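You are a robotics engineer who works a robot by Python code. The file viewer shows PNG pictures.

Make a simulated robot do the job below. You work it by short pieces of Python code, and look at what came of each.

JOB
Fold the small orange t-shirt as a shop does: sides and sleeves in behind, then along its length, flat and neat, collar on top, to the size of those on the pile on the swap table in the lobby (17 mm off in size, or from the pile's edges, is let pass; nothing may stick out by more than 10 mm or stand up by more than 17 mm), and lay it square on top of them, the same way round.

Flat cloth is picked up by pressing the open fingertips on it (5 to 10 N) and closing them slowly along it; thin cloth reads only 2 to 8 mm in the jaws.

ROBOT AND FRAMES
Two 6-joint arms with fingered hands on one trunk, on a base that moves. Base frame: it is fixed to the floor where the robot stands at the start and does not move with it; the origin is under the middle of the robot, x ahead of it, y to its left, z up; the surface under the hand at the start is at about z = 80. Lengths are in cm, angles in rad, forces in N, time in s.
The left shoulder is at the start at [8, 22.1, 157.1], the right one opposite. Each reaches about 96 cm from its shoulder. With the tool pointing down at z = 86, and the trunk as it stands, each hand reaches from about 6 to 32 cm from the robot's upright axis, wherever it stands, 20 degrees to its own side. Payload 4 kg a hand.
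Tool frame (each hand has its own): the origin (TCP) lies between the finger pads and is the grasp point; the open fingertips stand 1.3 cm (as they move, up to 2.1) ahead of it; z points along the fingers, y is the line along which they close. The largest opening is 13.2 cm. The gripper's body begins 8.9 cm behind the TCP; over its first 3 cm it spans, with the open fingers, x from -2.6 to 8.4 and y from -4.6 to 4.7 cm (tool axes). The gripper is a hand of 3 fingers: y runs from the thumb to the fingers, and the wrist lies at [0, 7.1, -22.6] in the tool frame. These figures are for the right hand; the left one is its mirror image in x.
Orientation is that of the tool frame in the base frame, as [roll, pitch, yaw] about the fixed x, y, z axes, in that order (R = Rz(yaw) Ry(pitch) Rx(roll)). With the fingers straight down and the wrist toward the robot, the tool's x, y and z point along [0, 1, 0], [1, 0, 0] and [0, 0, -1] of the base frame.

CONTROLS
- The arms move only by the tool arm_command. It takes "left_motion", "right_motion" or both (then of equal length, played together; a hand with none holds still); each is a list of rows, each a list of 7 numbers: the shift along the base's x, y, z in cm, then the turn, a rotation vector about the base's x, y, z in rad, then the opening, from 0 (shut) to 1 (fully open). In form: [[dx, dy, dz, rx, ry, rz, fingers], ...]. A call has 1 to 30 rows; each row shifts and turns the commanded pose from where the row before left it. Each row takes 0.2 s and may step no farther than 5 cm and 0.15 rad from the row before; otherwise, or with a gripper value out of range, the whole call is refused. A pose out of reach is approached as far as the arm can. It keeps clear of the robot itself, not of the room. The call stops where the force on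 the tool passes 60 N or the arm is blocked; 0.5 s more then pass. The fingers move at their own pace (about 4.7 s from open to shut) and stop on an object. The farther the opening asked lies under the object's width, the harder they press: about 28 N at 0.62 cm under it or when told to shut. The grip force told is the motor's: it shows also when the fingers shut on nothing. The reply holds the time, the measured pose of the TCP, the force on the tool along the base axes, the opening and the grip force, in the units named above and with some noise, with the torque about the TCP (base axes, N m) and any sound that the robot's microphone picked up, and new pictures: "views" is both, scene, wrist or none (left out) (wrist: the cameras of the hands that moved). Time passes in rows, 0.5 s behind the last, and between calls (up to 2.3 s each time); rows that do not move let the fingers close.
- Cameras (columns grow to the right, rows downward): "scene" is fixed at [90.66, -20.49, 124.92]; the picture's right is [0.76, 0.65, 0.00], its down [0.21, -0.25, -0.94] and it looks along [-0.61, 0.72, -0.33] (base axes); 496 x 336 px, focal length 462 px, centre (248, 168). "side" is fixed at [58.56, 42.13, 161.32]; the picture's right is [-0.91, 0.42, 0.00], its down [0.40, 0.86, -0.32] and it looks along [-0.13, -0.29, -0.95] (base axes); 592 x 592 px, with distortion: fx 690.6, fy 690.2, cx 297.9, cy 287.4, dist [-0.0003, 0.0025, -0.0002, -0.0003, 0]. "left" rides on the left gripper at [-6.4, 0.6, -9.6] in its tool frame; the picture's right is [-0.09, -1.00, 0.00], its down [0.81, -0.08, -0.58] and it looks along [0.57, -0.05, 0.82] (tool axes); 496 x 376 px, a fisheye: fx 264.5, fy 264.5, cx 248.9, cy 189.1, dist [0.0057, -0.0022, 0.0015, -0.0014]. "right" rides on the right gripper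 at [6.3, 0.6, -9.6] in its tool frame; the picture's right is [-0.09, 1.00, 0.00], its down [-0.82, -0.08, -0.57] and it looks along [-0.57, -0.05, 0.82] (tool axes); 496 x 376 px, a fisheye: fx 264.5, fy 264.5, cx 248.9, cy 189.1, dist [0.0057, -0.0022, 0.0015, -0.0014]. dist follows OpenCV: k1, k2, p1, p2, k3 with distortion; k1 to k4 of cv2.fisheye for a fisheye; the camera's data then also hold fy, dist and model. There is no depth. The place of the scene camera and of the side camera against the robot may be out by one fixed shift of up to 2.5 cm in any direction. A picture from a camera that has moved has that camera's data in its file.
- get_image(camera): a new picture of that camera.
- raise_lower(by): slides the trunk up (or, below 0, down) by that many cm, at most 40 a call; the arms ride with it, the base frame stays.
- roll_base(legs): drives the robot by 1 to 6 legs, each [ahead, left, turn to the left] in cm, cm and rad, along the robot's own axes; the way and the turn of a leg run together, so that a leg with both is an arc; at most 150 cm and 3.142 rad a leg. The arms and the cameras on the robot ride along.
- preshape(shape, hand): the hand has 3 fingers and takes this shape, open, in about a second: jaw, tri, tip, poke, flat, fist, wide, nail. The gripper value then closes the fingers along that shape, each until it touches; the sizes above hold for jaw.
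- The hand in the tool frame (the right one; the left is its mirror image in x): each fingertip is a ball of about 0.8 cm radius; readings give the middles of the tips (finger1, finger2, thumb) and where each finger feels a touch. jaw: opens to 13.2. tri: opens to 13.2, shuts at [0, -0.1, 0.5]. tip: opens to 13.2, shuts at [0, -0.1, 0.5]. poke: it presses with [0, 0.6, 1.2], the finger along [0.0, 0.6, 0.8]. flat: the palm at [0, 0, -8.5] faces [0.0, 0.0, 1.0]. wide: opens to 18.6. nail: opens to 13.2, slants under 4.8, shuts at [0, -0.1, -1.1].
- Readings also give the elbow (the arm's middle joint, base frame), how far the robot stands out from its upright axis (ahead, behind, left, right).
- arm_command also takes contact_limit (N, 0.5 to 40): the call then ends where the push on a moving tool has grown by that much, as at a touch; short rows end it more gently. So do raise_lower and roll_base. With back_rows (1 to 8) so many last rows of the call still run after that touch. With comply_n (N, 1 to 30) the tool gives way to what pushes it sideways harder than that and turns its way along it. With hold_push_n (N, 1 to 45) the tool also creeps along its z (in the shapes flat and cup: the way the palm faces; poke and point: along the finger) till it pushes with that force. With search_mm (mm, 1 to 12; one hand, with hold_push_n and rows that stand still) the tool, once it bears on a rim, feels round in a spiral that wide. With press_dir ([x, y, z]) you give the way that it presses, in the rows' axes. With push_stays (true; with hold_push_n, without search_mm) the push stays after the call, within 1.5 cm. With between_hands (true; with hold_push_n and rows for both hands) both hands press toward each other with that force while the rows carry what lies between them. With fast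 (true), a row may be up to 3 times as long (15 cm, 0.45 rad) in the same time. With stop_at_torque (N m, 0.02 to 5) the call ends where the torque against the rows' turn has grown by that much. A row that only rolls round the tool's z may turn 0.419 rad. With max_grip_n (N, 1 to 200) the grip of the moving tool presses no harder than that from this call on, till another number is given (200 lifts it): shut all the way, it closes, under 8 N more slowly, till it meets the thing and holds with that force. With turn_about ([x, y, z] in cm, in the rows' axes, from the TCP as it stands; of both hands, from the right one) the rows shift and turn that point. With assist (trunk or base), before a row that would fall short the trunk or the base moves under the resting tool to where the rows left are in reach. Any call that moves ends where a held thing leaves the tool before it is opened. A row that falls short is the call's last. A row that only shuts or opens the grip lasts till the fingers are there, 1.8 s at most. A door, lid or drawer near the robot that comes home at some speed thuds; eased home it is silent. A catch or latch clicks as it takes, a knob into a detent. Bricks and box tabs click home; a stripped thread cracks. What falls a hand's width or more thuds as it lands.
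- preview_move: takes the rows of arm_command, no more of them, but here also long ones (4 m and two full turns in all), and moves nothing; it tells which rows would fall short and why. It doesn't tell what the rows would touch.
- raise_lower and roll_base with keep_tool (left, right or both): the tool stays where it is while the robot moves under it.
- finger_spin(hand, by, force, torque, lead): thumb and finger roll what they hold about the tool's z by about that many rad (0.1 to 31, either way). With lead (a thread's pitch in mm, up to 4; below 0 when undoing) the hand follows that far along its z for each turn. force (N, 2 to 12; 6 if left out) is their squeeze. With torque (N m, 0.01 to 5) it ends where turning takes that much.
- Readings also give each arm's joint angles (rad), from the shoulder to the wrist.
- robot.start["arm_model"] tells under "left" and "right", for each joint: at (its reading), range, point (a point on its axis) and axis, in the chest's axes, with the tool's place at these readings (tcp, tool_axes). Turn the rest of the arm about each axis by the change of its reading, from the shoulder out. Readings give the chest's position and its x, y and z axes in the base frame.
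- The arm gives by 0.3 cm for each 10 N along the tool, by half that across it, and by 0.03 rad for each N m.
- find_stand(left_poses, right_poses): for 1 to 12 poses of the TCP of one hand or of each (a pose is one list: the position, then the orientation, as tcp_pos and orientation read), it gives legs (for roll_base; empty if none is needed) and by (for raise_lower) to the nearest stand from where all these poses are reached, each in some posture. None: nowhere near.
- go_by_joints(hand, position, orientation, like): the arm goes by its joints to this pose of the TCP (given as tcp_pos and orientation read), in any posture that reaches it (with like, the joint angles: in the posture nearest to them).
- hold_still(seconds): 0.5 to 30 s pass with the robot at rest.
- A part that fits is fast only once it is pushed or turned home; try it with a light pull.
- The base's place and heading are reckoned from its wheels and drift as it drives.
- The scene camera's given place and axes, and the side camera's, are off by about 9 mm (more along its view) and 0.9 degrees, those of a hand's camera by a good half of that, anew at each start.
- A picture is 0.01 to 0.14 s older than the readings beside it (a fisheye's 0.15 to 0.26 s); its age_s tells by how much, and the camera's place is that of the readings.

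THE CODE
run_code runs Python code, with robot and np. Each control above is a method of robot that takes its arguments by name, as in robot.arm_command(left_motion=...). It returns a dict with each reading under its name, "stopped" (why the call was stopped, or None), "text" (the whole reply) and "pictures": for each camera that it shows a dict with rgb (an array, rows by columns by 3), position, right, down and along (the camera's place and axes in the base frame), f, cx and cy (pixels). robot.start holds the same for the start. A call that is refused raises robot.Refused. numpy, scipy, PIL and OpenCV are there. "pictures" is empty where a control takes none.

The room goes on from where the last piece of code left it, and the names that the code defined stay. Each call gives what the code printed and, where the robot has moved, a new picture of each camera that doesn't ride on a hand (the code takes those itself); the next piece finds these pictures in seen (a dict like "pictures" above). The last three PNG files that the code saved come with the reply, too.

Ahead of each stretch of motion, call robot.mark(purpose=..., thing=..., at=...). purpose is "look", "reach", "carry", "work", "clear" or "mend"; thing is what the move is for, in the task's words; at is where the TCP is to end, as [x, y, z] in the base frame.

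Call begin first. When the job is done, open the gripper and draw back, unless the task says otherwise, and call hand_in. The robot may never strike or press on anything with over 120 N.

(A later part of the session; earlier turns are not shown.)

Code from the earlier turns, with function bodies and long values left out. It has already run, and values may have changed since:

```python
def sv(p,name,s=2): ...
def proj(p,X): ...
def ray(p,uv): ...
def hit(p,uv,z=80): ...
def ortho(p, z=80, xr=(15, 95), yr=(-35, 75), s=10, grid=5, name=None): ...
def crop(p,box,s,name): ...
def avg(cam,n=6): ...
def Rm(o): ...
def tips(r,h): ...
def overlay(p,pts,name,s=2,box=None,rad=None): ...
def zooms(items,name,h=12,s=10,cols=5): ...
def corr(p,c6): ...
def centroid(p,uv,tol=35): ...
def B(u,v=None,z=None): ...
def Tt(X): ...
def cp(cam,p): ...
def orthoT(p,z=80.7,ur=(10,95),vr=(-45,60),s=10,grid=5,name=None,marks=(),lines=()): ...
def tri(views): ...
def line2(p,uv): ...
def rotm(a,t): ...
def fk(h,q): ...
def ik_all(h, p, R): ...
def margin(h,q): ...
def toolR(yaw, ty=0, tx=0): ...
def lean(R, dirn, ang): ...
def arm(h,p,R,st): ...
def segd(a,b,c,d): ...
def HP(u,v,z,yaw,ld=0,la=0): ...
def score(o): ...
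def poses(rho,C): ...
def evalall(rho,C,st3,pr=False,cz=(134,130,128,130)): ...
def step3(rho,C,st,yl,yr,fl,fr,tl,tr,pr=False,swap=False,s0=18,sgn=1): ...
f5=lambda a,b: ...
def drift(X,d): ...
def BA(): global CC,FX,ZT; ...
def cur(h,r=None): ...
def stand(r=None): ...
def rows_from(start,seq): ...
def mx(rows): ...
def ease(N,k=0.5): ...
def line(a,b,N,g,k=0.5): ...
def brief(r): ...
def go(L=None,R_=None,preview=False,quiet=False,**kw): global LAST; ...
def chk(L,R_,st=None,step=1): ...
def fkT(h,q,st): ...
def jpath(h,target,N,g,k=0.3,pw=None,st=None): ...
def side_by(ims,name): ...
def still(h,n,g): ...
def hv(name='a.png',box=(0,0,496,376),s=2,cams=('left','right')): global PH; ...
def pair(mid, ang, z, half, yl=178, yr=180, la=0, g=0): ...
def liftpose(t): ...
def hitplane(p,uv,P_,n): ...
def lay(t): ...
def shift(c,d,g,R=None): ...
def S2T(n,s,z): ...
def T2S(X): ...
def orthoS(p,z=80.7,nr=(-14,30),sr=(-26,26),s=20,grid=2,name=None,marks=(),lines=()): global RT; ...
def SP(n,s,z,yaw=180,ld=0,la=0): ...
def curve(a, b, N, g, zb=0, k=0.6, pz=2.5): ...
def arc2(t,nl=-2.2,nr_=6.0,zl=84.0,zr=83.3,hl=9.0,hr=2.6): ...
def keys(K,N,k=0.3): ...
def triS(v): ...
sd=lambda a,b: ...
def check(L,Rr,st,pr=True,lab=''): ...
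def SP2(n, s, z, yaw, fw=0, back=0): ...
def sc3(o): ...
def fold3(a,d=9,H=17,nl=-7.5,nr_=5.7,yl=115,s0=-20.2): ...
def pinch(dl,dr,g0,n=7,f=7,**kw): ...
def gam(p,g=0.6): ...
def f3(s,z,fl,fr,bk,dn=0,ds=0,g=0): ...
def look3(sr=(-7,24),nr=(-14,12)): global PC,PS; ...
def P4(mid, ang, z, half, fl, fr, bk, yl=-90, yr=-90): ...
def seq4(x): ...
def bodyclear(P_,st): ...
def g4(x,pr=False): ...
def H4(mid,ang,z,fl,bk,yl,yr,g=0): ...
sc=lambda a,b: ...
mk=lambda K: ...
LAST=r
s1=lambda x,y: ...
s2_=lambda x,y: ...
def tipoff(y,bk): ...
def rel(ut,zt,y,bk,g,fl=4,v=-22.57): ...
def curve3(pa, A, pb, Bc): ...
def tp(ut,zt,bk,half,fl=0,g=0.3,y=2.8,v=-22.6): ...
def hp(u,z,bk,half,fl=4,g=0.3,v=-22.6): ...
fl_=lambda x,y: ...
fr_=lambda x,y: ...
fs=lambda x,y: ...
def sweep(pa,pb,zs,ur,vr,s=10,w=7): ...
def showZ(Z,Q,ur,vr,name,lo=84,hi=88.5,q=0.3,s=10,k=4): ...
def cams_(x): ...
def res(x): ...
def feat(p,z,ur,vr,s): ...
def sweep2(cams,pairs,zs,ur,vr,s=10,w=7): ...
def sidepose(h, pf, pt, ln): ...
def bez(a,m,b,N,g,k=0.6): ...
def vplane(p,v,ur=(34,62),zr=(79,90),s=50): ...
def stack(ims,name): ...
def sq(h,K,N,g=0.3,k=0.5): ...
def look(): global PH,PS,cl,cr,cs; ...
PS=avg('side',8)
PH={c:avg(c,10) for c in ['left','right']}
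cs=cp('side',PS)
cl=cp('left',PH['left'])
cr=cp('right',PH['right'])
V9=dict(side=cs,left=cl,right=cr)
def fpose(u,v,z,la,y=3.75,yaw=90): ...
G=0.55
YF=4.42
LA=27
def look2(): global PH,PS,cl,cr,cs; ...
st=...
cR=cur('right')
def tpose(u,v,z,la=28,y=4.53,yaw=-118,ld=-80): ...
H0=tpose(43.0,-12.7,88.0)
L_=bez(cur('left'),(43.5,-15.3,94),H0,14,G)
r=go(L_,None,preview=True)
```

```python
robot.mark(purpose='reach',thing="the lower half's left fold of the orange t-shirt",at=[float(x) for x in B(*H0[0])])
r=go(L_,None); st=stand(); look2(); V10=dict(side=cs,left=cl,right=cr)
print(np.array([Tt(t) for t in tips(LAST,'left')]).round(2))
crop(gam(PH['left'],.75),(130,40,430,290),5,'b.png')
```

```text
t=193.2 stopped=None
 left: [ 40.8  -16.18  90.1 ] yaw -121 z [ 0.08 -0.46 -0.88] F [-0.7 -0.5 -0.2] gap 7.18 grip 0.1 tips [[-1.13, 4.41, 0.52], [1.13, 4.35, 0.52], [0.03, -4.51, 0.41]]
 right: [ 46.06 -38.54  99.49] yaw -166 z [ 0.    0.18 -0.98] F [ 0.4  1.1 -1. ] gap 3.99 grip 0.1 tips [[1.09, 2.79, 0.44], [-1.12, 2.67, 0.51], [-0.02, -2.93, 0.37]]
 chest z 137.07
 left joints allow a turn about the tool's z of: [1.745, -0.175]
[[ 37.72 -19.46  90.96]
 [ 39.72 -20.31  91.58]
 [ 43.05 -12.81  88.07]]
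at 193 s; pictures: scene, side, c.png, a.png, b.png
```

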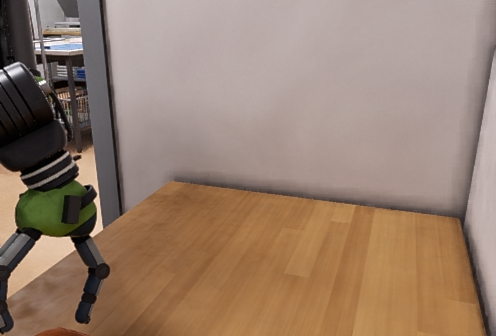

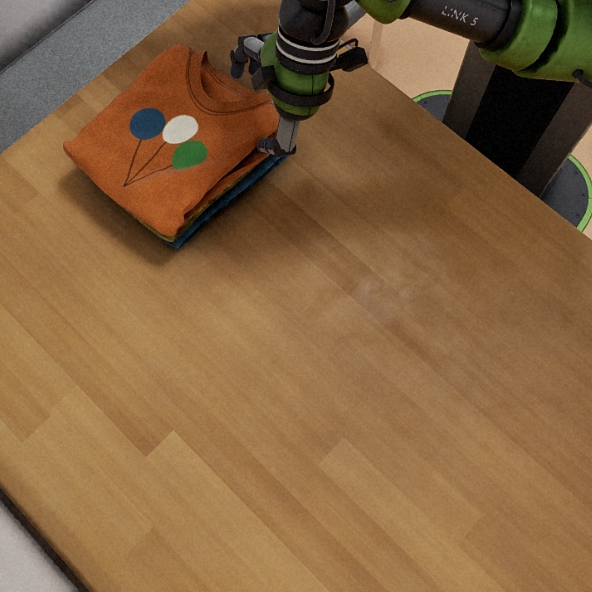

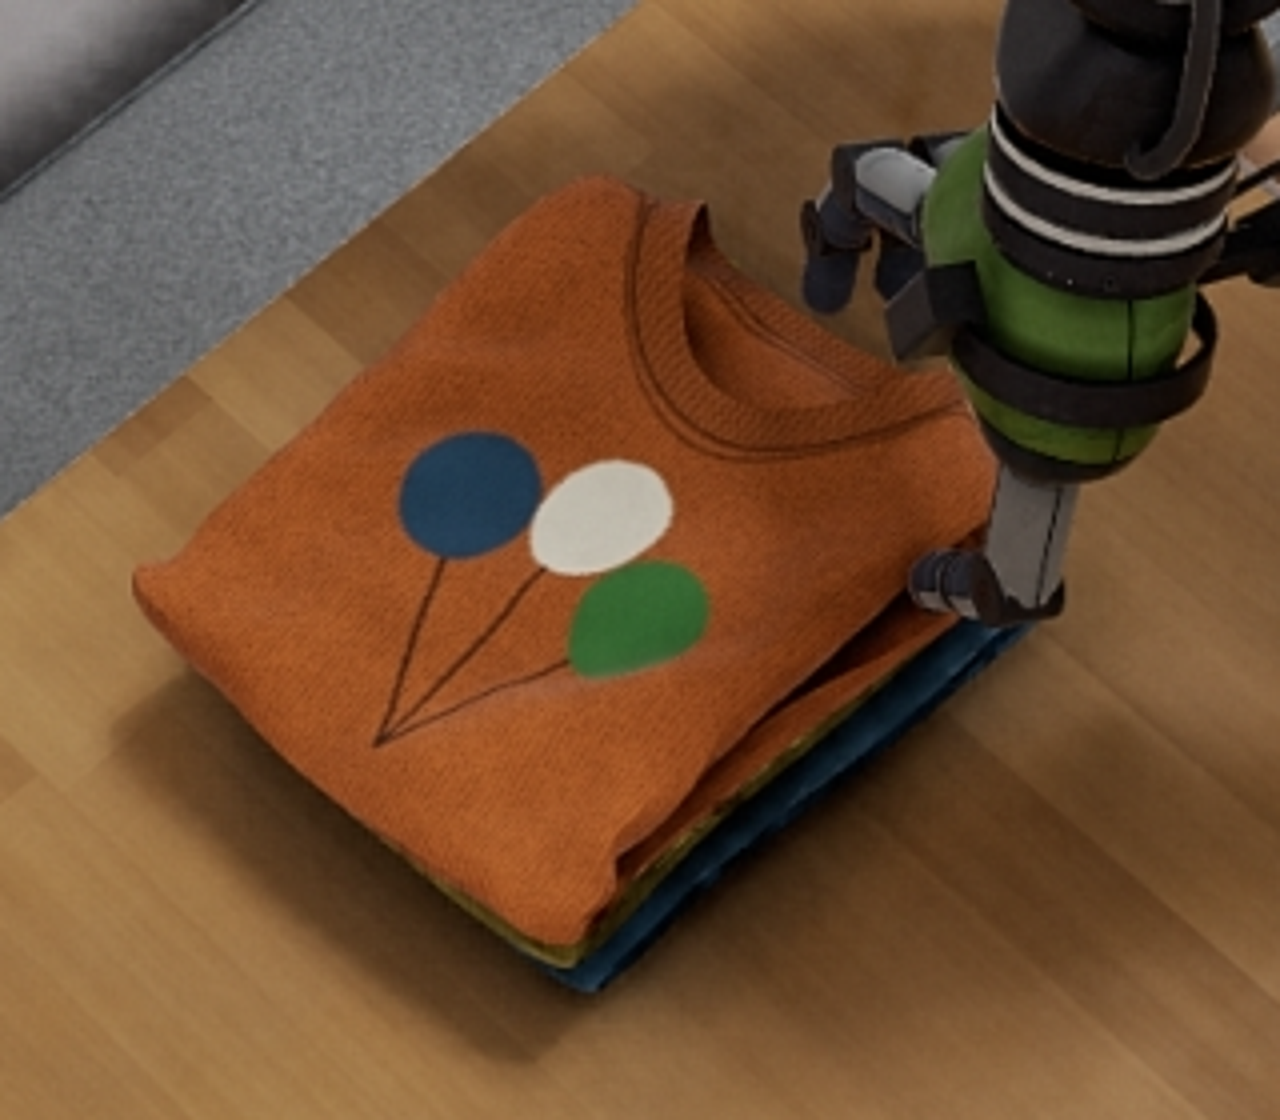

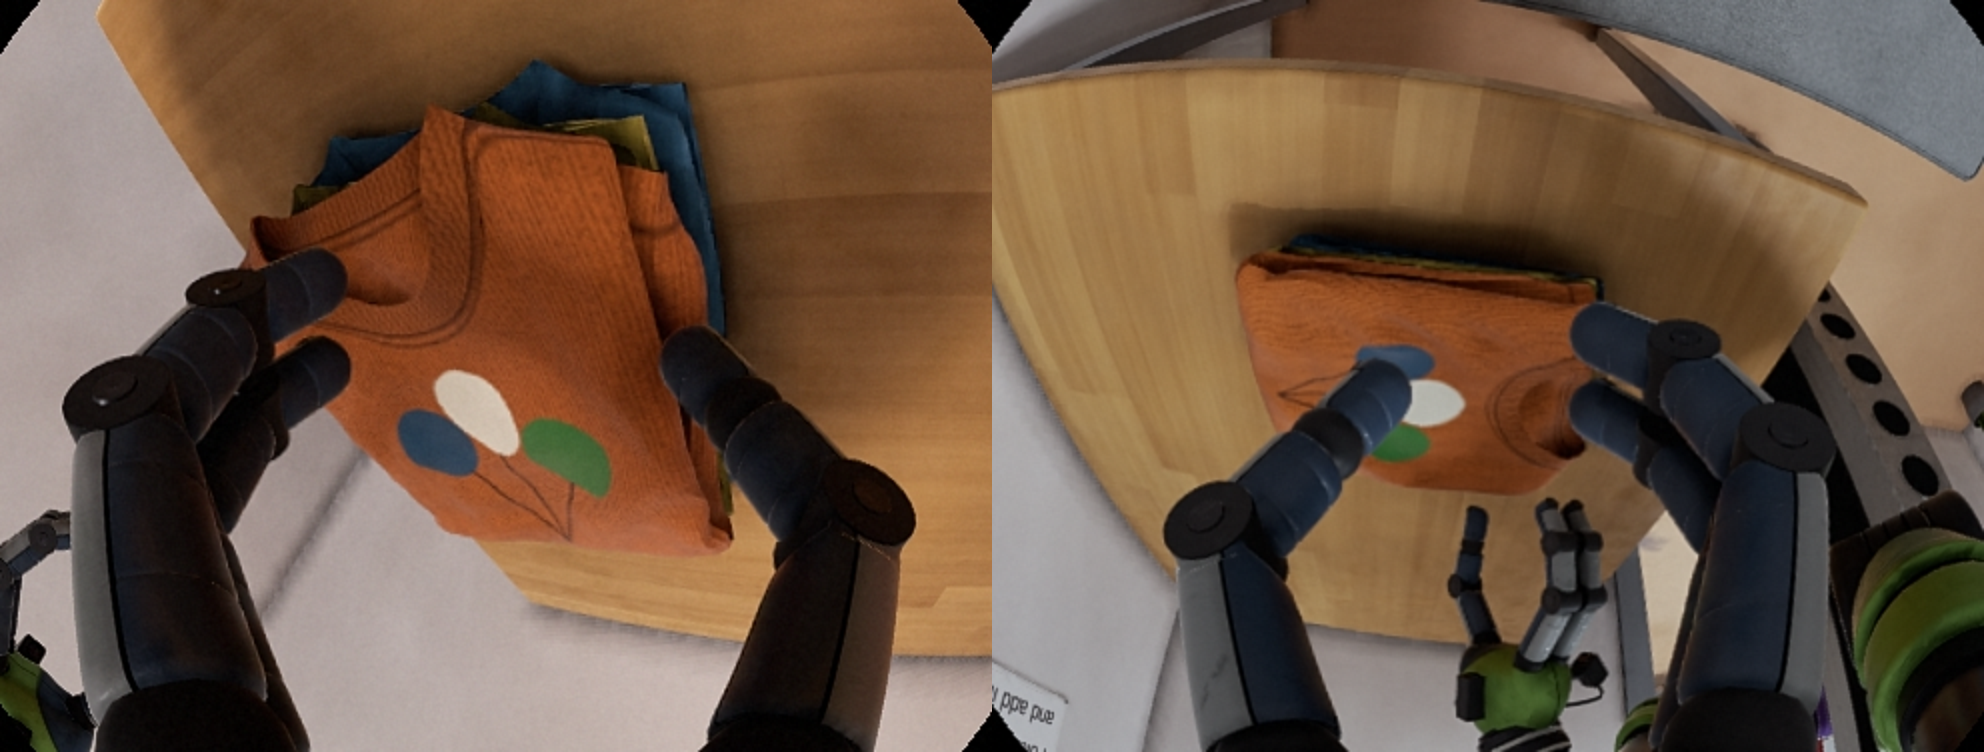

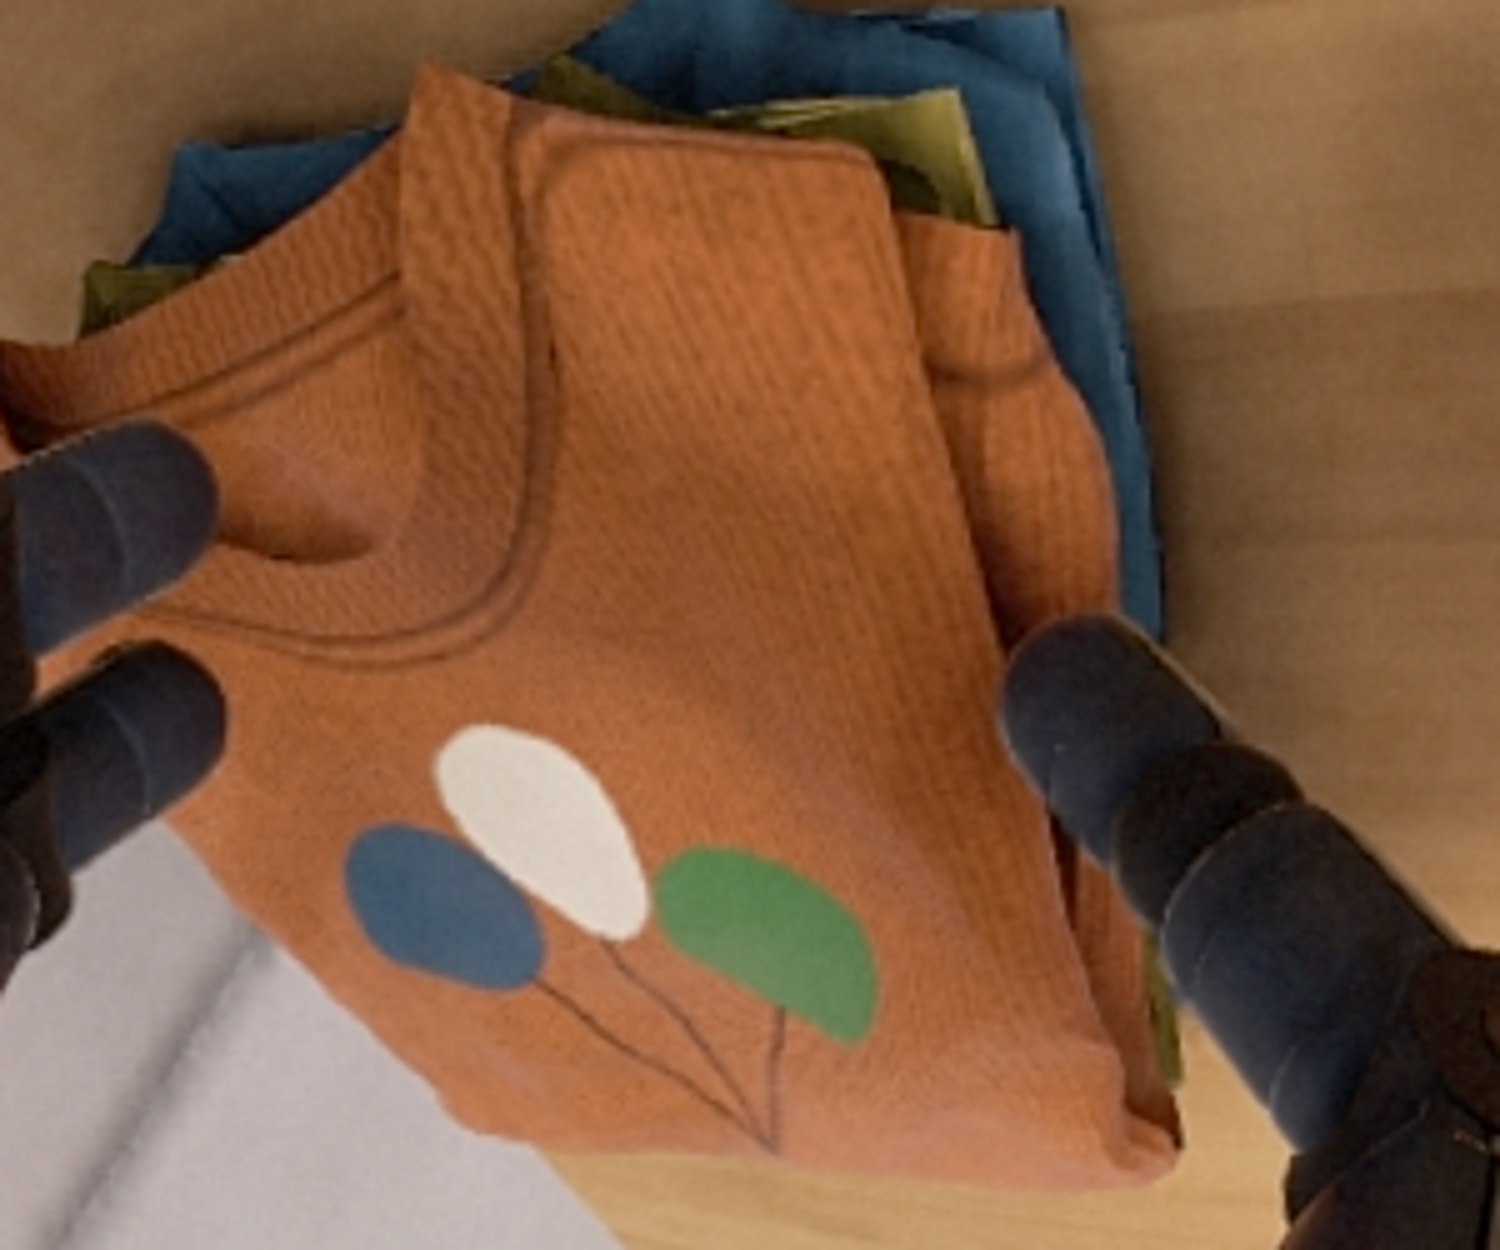

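```python
crop(gam(V9['left'],.7),(140,55,260,155),10,'a.png')
crop(gam(V10['left'],.7),(280,50,400,200),8,'b.png')
```

```text
at 193 s; pictures: a.png, b.png
```

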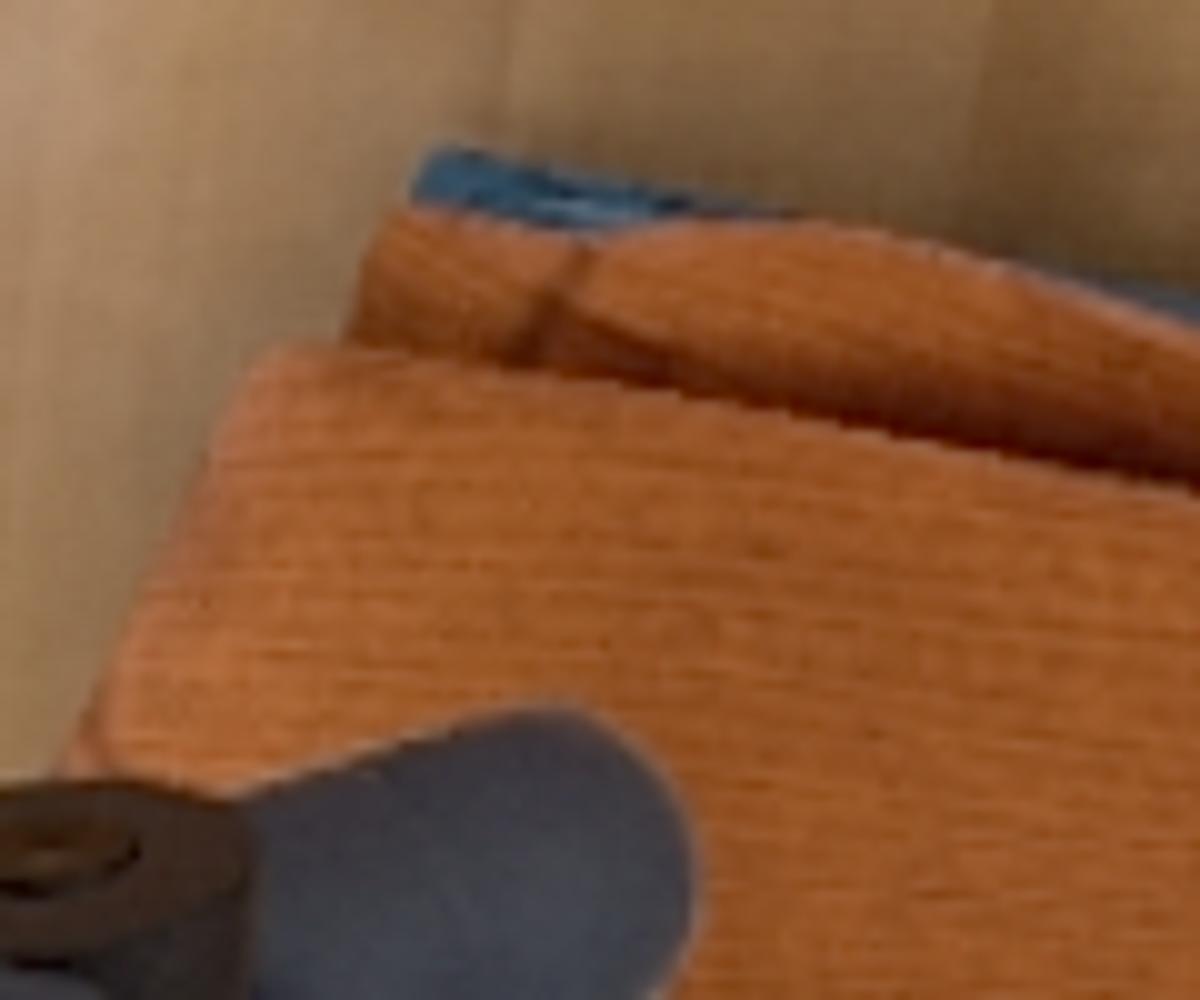

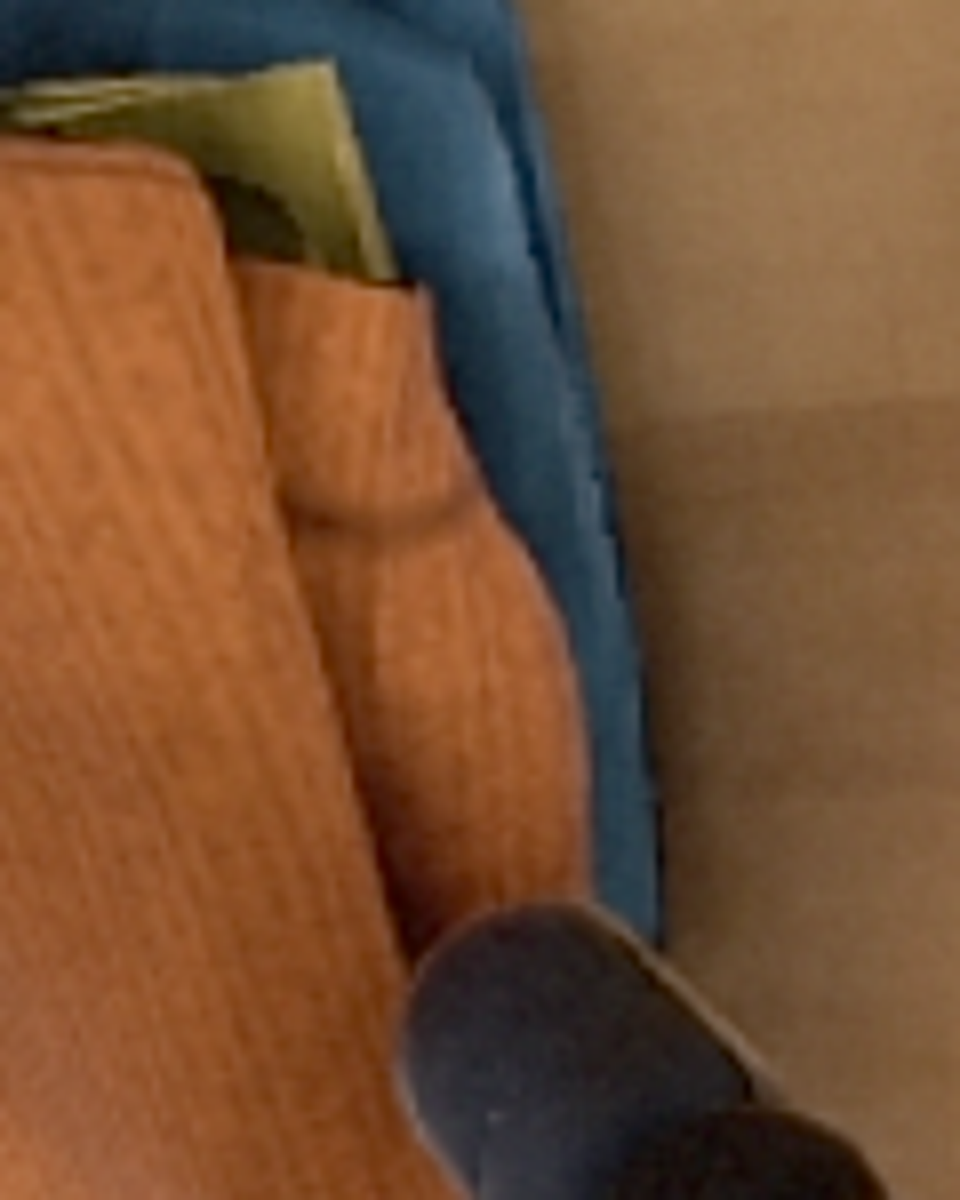

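```python
a9=lambda x,y:np.array([140+x/10-.5,55+y/10-.5]); a10=lambda x,y:np.array([280+x/8-.5,50+y/8-.5])
for nm,p,q in [('hem corner',a9(398,210),a10(425,288)),('stitch outer',a9(585,245),a10(470,500)),('stitch crest',a9(552,305),a10(375,535)),('stitch inner',a9(522,358),a10(292,510)),('shoulder',a9(275,350),a10(185,165)),('blue',a9(440,148),np.array([130+1062/5-.5,40+8/5-.5]))]:
    X,e=tri([(V9['left'],p),(V10['left'],q)]); print(nm,Tt(X).round(2),[x.tolist() for x in e])
```

```text
hem corner [ 39.18 -13.27  85.76] [[0.5, -0.9], [-1.6, -0.1]]
stitch outer [ 40.58 -13.35  85.85] [[0.6, -1.1], [-1.8, -0.2]]
stitch crest [ 40.47 -13.79  86.38] [[0.3, -0.6], [-1.0, -0.1]]
stitch inner [ 40.29 -14.25  86.3 ] [[0.1, -0.0], [-0.1, 0.0]]
shoulder [ 38.28 -14.51  85.43] [[0.0, -0.0], [-0.1, 0.0]]
blue [ 38.41 -13.14  80.65] [[-0.1, 0.2], [0.3, 0.0]]
at 193 s; pictures: none, as the robot has not moved
```

```python
K=[(43.0,-12.8,88.0),(42.3,-13.25,87.2),(42.1,-13.6,86.3),(42.1,-14.3,85.95),(42.1,-15.1,85.92)]
L_=[tpose(*k)+(G,) for k in keys(K,10,0.4)]
chk(L_,[cur('right')]*10)
robot.mark(purpose='work',thing="the orange t-shirt: tuck the lower half's left fold in",at=[float(x) for x in B(*tpose(42.1,-16,85.9)[0])])
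r=go(L_,None,contact_limit=5); st=stand(); look2(); V11=dict(side=cs,left=cl,right=cr)
print(np.array([Tt(t) for t in tips(LAST,'left')]).round(2))
crop(gam(PH['left'],.75),(170,40,470,290),5,'b.png')
```

```text
marg [0.18 0.15] ext [-18.1 -32.2] arms/wall/tab [10.2 21.4 13.9]
t=195.8 stopped=None
 left: [ 39.85 -18.42  87.97] yaw -122 z [ 0.08 -0.46 -0.88] F [-0.3  0.2 -0.7] gap 7.2 grip 0.0 tips [[-1.13, 4.41, 0.52], [1.13, 4.35, 0.52], [0.03, -4.51, 0.41]]
 right: [ 46.06 -38.53  99.49] yaw -166 z [ 0.    0.18 -0.98] F [ 0.2  0.9 -1.1] gap 3.99 grip 0.0 tips [[1.09, 2.79, 0.44], [-1.12, 2.67, 0.51], [-0.02, -2.93, 0.37]]
 chest z 137.07
 left joints allow a turn about the tool's z of: [1.745, -0.349]
[[ 36.76 -21.71  88.8 ]
 [ 38.76 -22.56  89.44]
 [ 42.11 -15.05  85.96]]
at 196 s; pictures: scene, side, c.png, a.png, b.png
```

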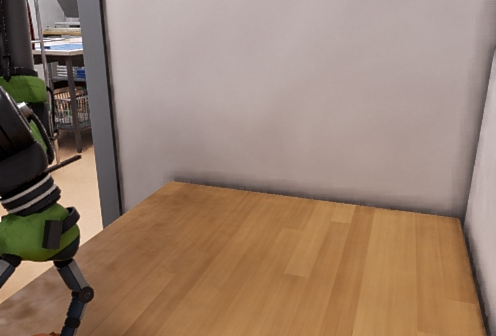

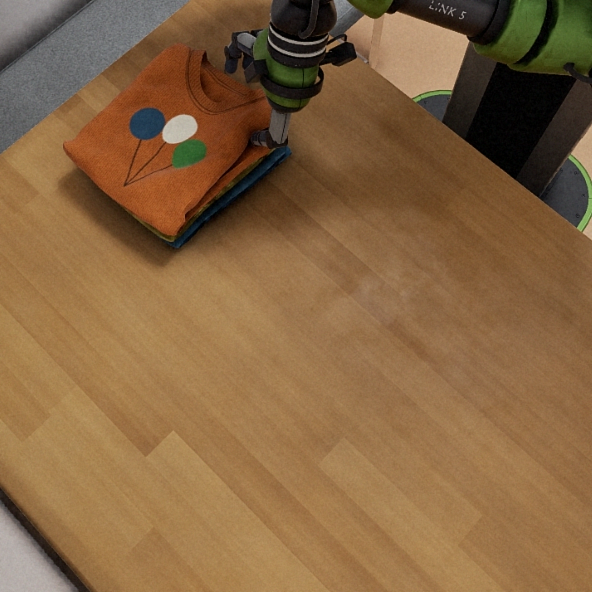

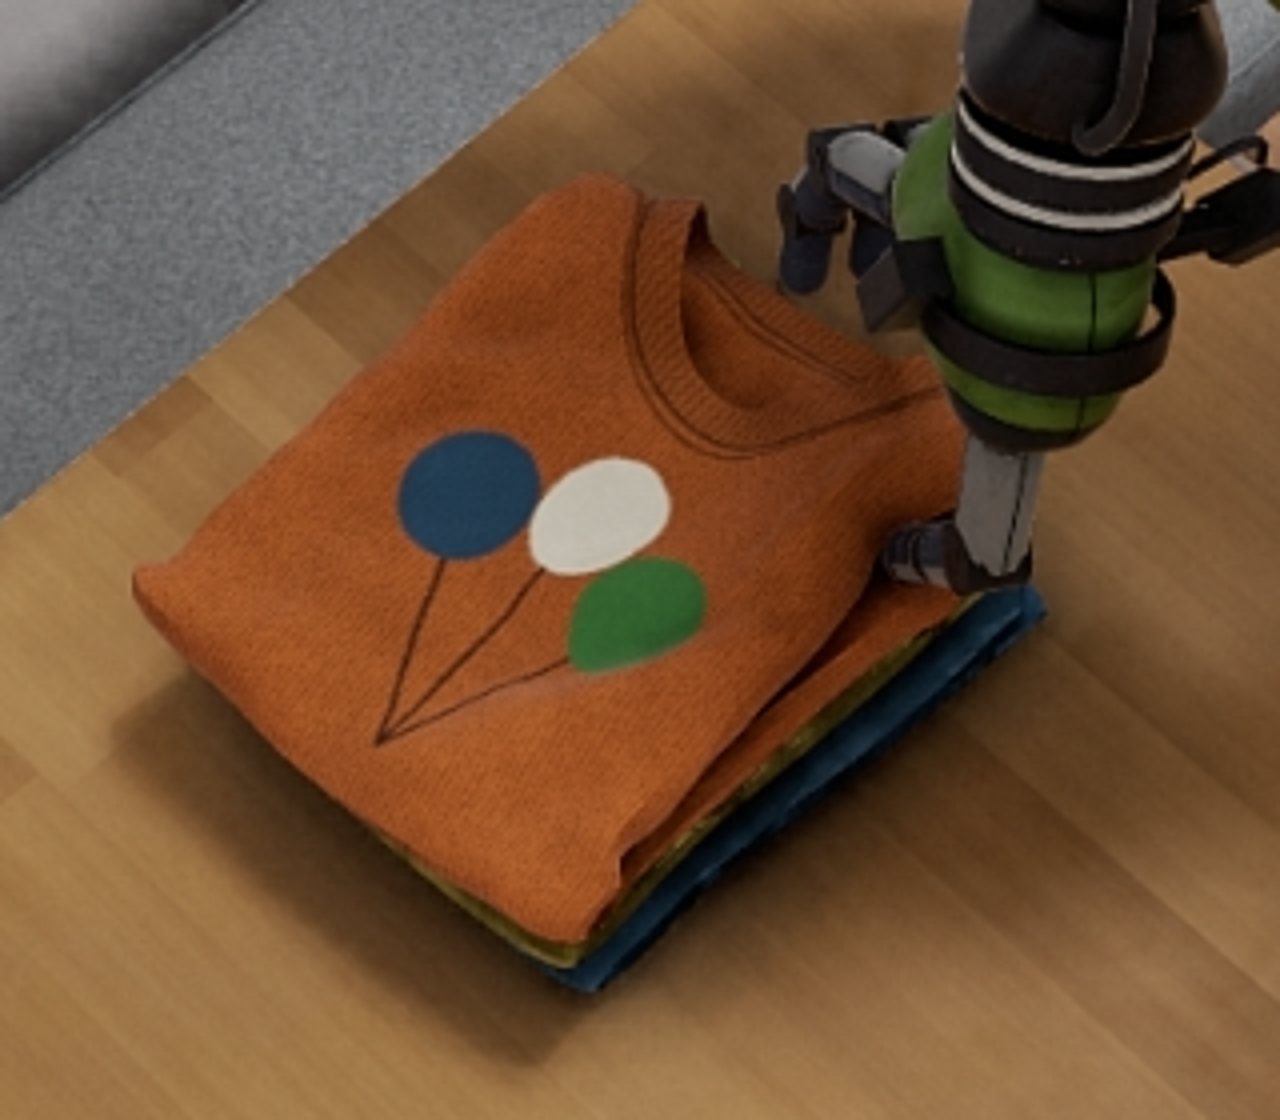

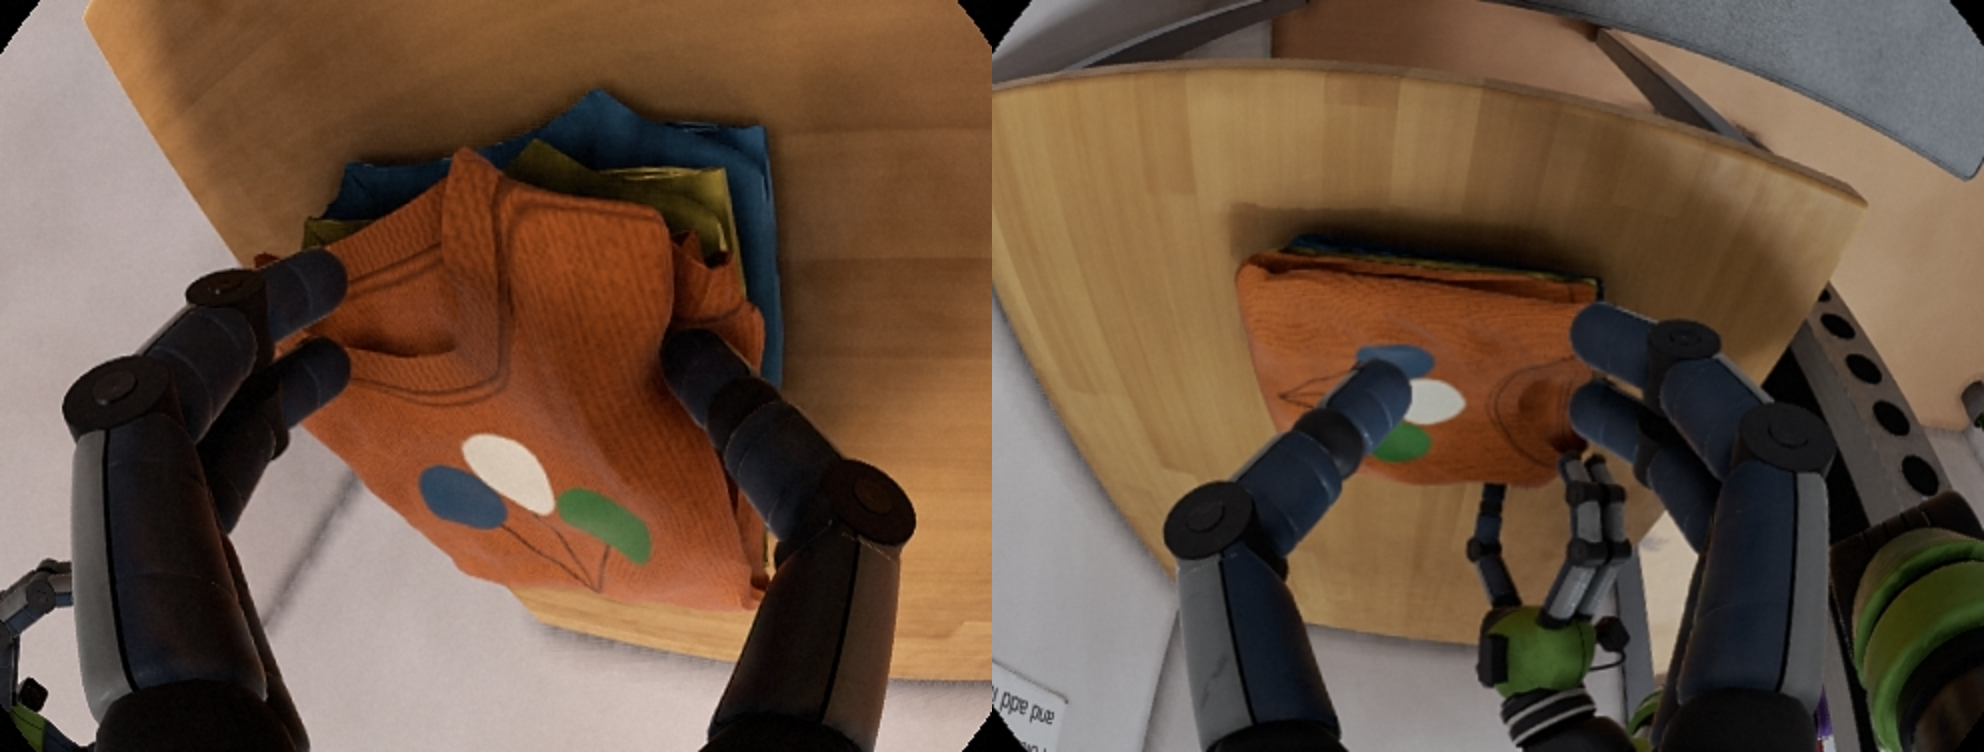

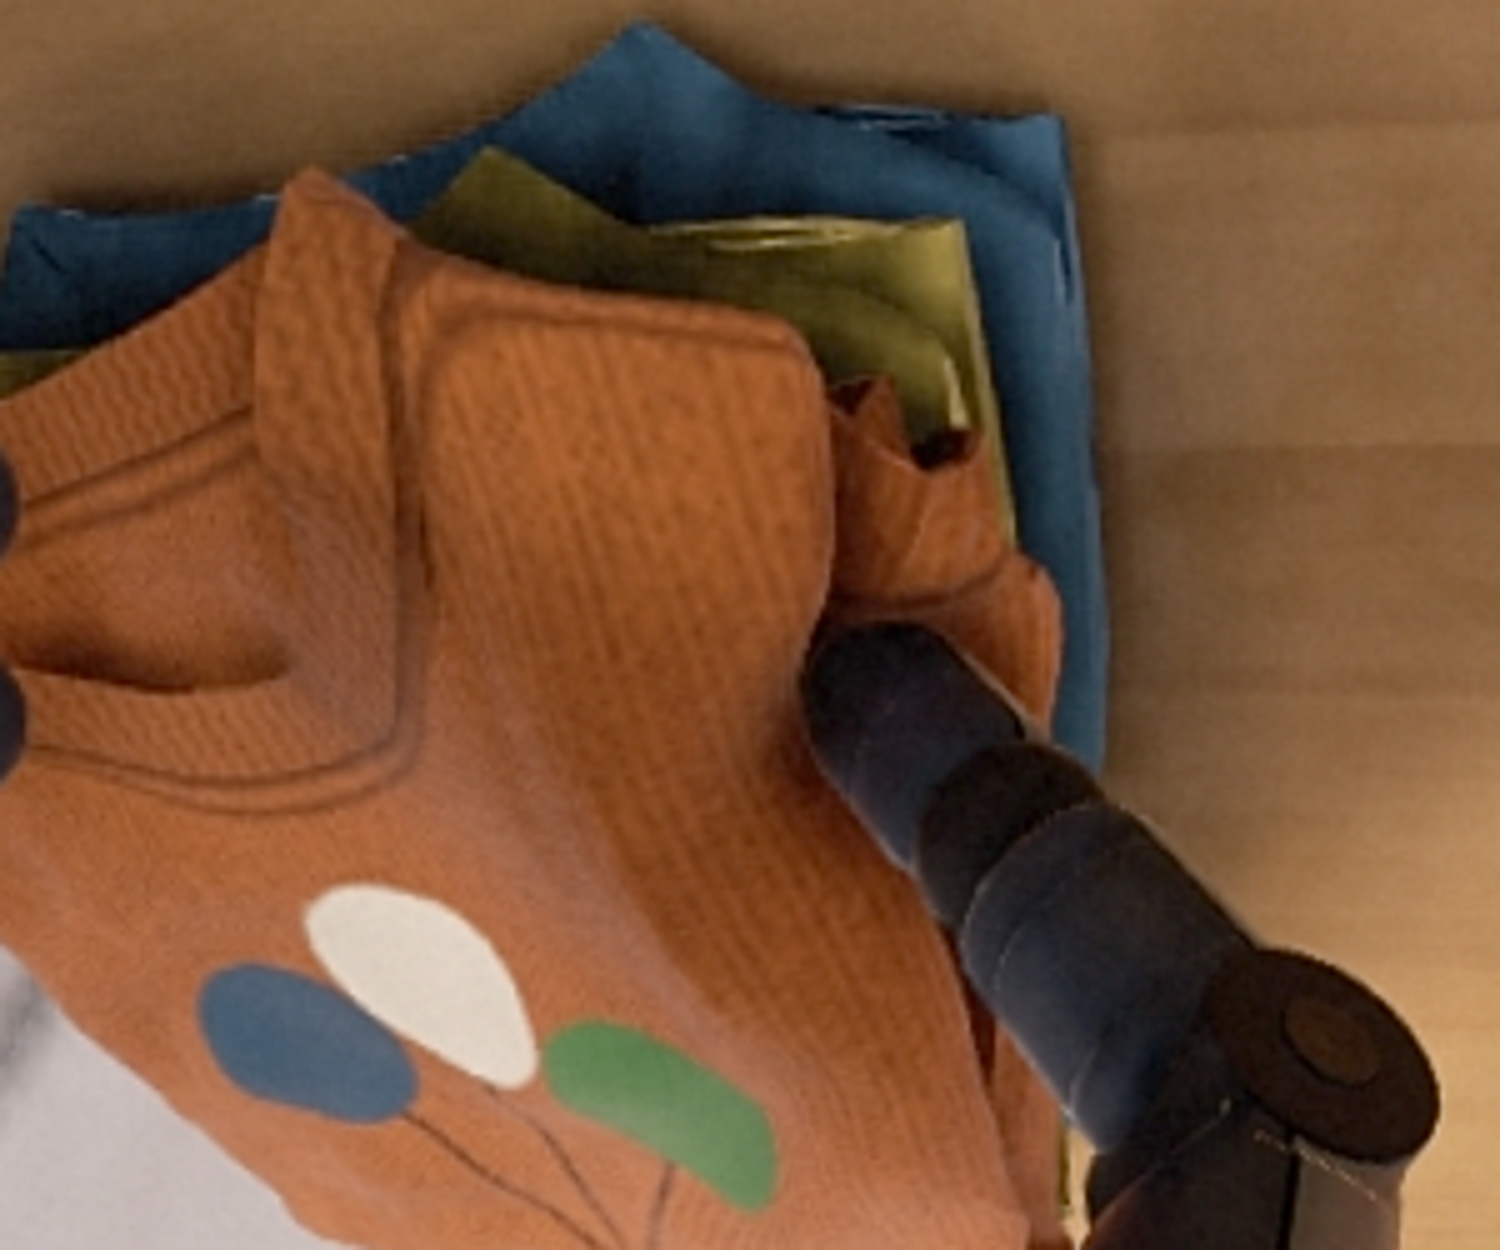

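```python
def cmp(views,z=85.3,ur=(35,53),vr=(-21,-11),name='b.png',s=45): side_by([orthoT(gam(c,.75),z,ur,vr,s,1) for c in views],name)
cmp([V10['left'],V11['left'],V9['side'],V11['side']]); print(Tt(V10['left']['position']),Tt(V11['left']['position']))
```

```text
[ 34.4318471  -10.00810561  97.24954657] [ 33.4337108  -12.2931143   95.12053748]
at 196 s; pictures: b.png
```

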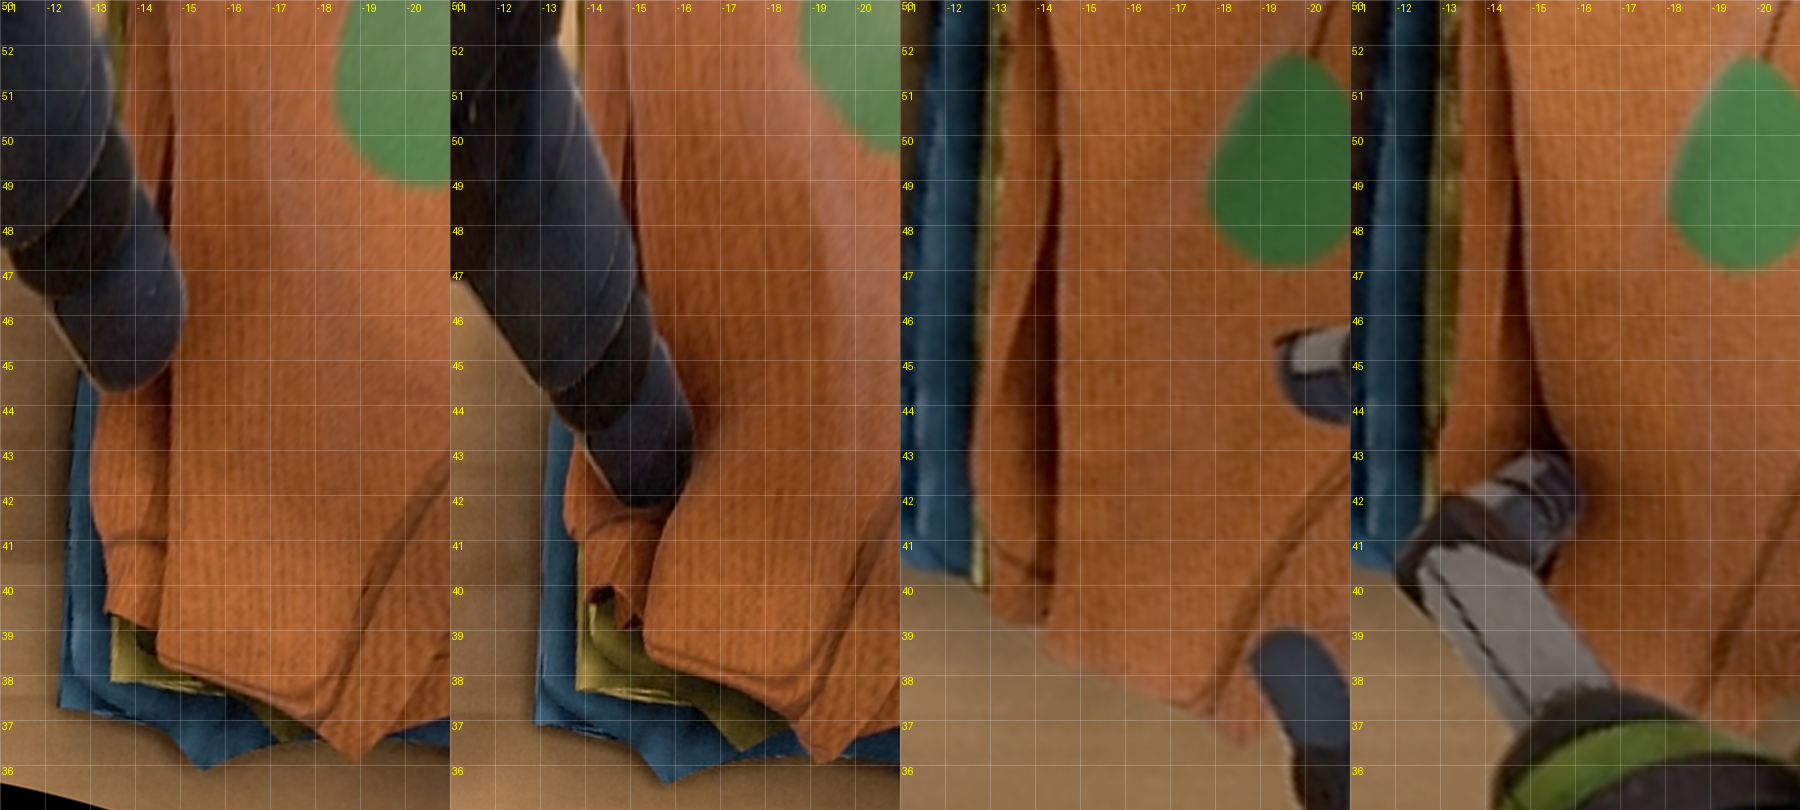

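```python
K=[(42.1,-15.1,85.92),(42.05,-15.7,85.88),(42.0,-16.3,85.88)]
L_=[tpose(*k)+(G,) for k in keys(K,5,0.4)]
K=[(42.0,-16.3,85.88),(42.0,-16.25,86.7),(42.1,-15.6,87.6),(42.3,-14.2,88.1),(42.6,-12.8,88.6)]
L_+=L_[-1:]*2+[tpose(*k)+(G,) for k in keys(K,10,0.4)]
chk(L_,[cur('right')]*len(L_))
r=go(L_,None,contact_limit=6); st=stand(); look2(); V12=dict(side=cs,left=cl,right=cr)
print(np.array([Tt(t) for t in tips(LAST,'left')]).round(2))
cmp([V10['left'],V12['left'],V9['side'],V12['side']])
```

```text
marg [0.16 0.15] ext [-17.4 -32.2] arms/wall/tab [ 9.5 21.4 13.9]
t=199.9 stopped=None
 left: [ 40.4  -16.24  90.64] yaw -122 z [ 0.08 -0.46 -0.88] F [-0.9 -0.8 -0.2] gap 7.29 grip 0.0 tips [[-1.13, 4.41, 0.52], [1.13, 4.35, 0.52], [0.01, -4.64, 0.44]]
 right: [ 46.07 -38.53  99.49] yaw -166 z [ 0.    0.18 -0.98] F [ 0.4  0.9 -0.9] gap 3.99 grip 0.0 tips [[1.09, 2.79, 0.44], [-1.12, 2.67, 0.51], [-0.02, -2.93, 0.37]]
 chest z 137.07
 left joints allow a turn about the tool's z of: [1.745, -0.175]
[[ 37.31 -19.53  91.47]
 [ 39.3  -20.38  92.11]
 [ 42.71 -12.77  88.55]]
at 200 s; pictures: scene, side, c.png, a.png, b.png
```

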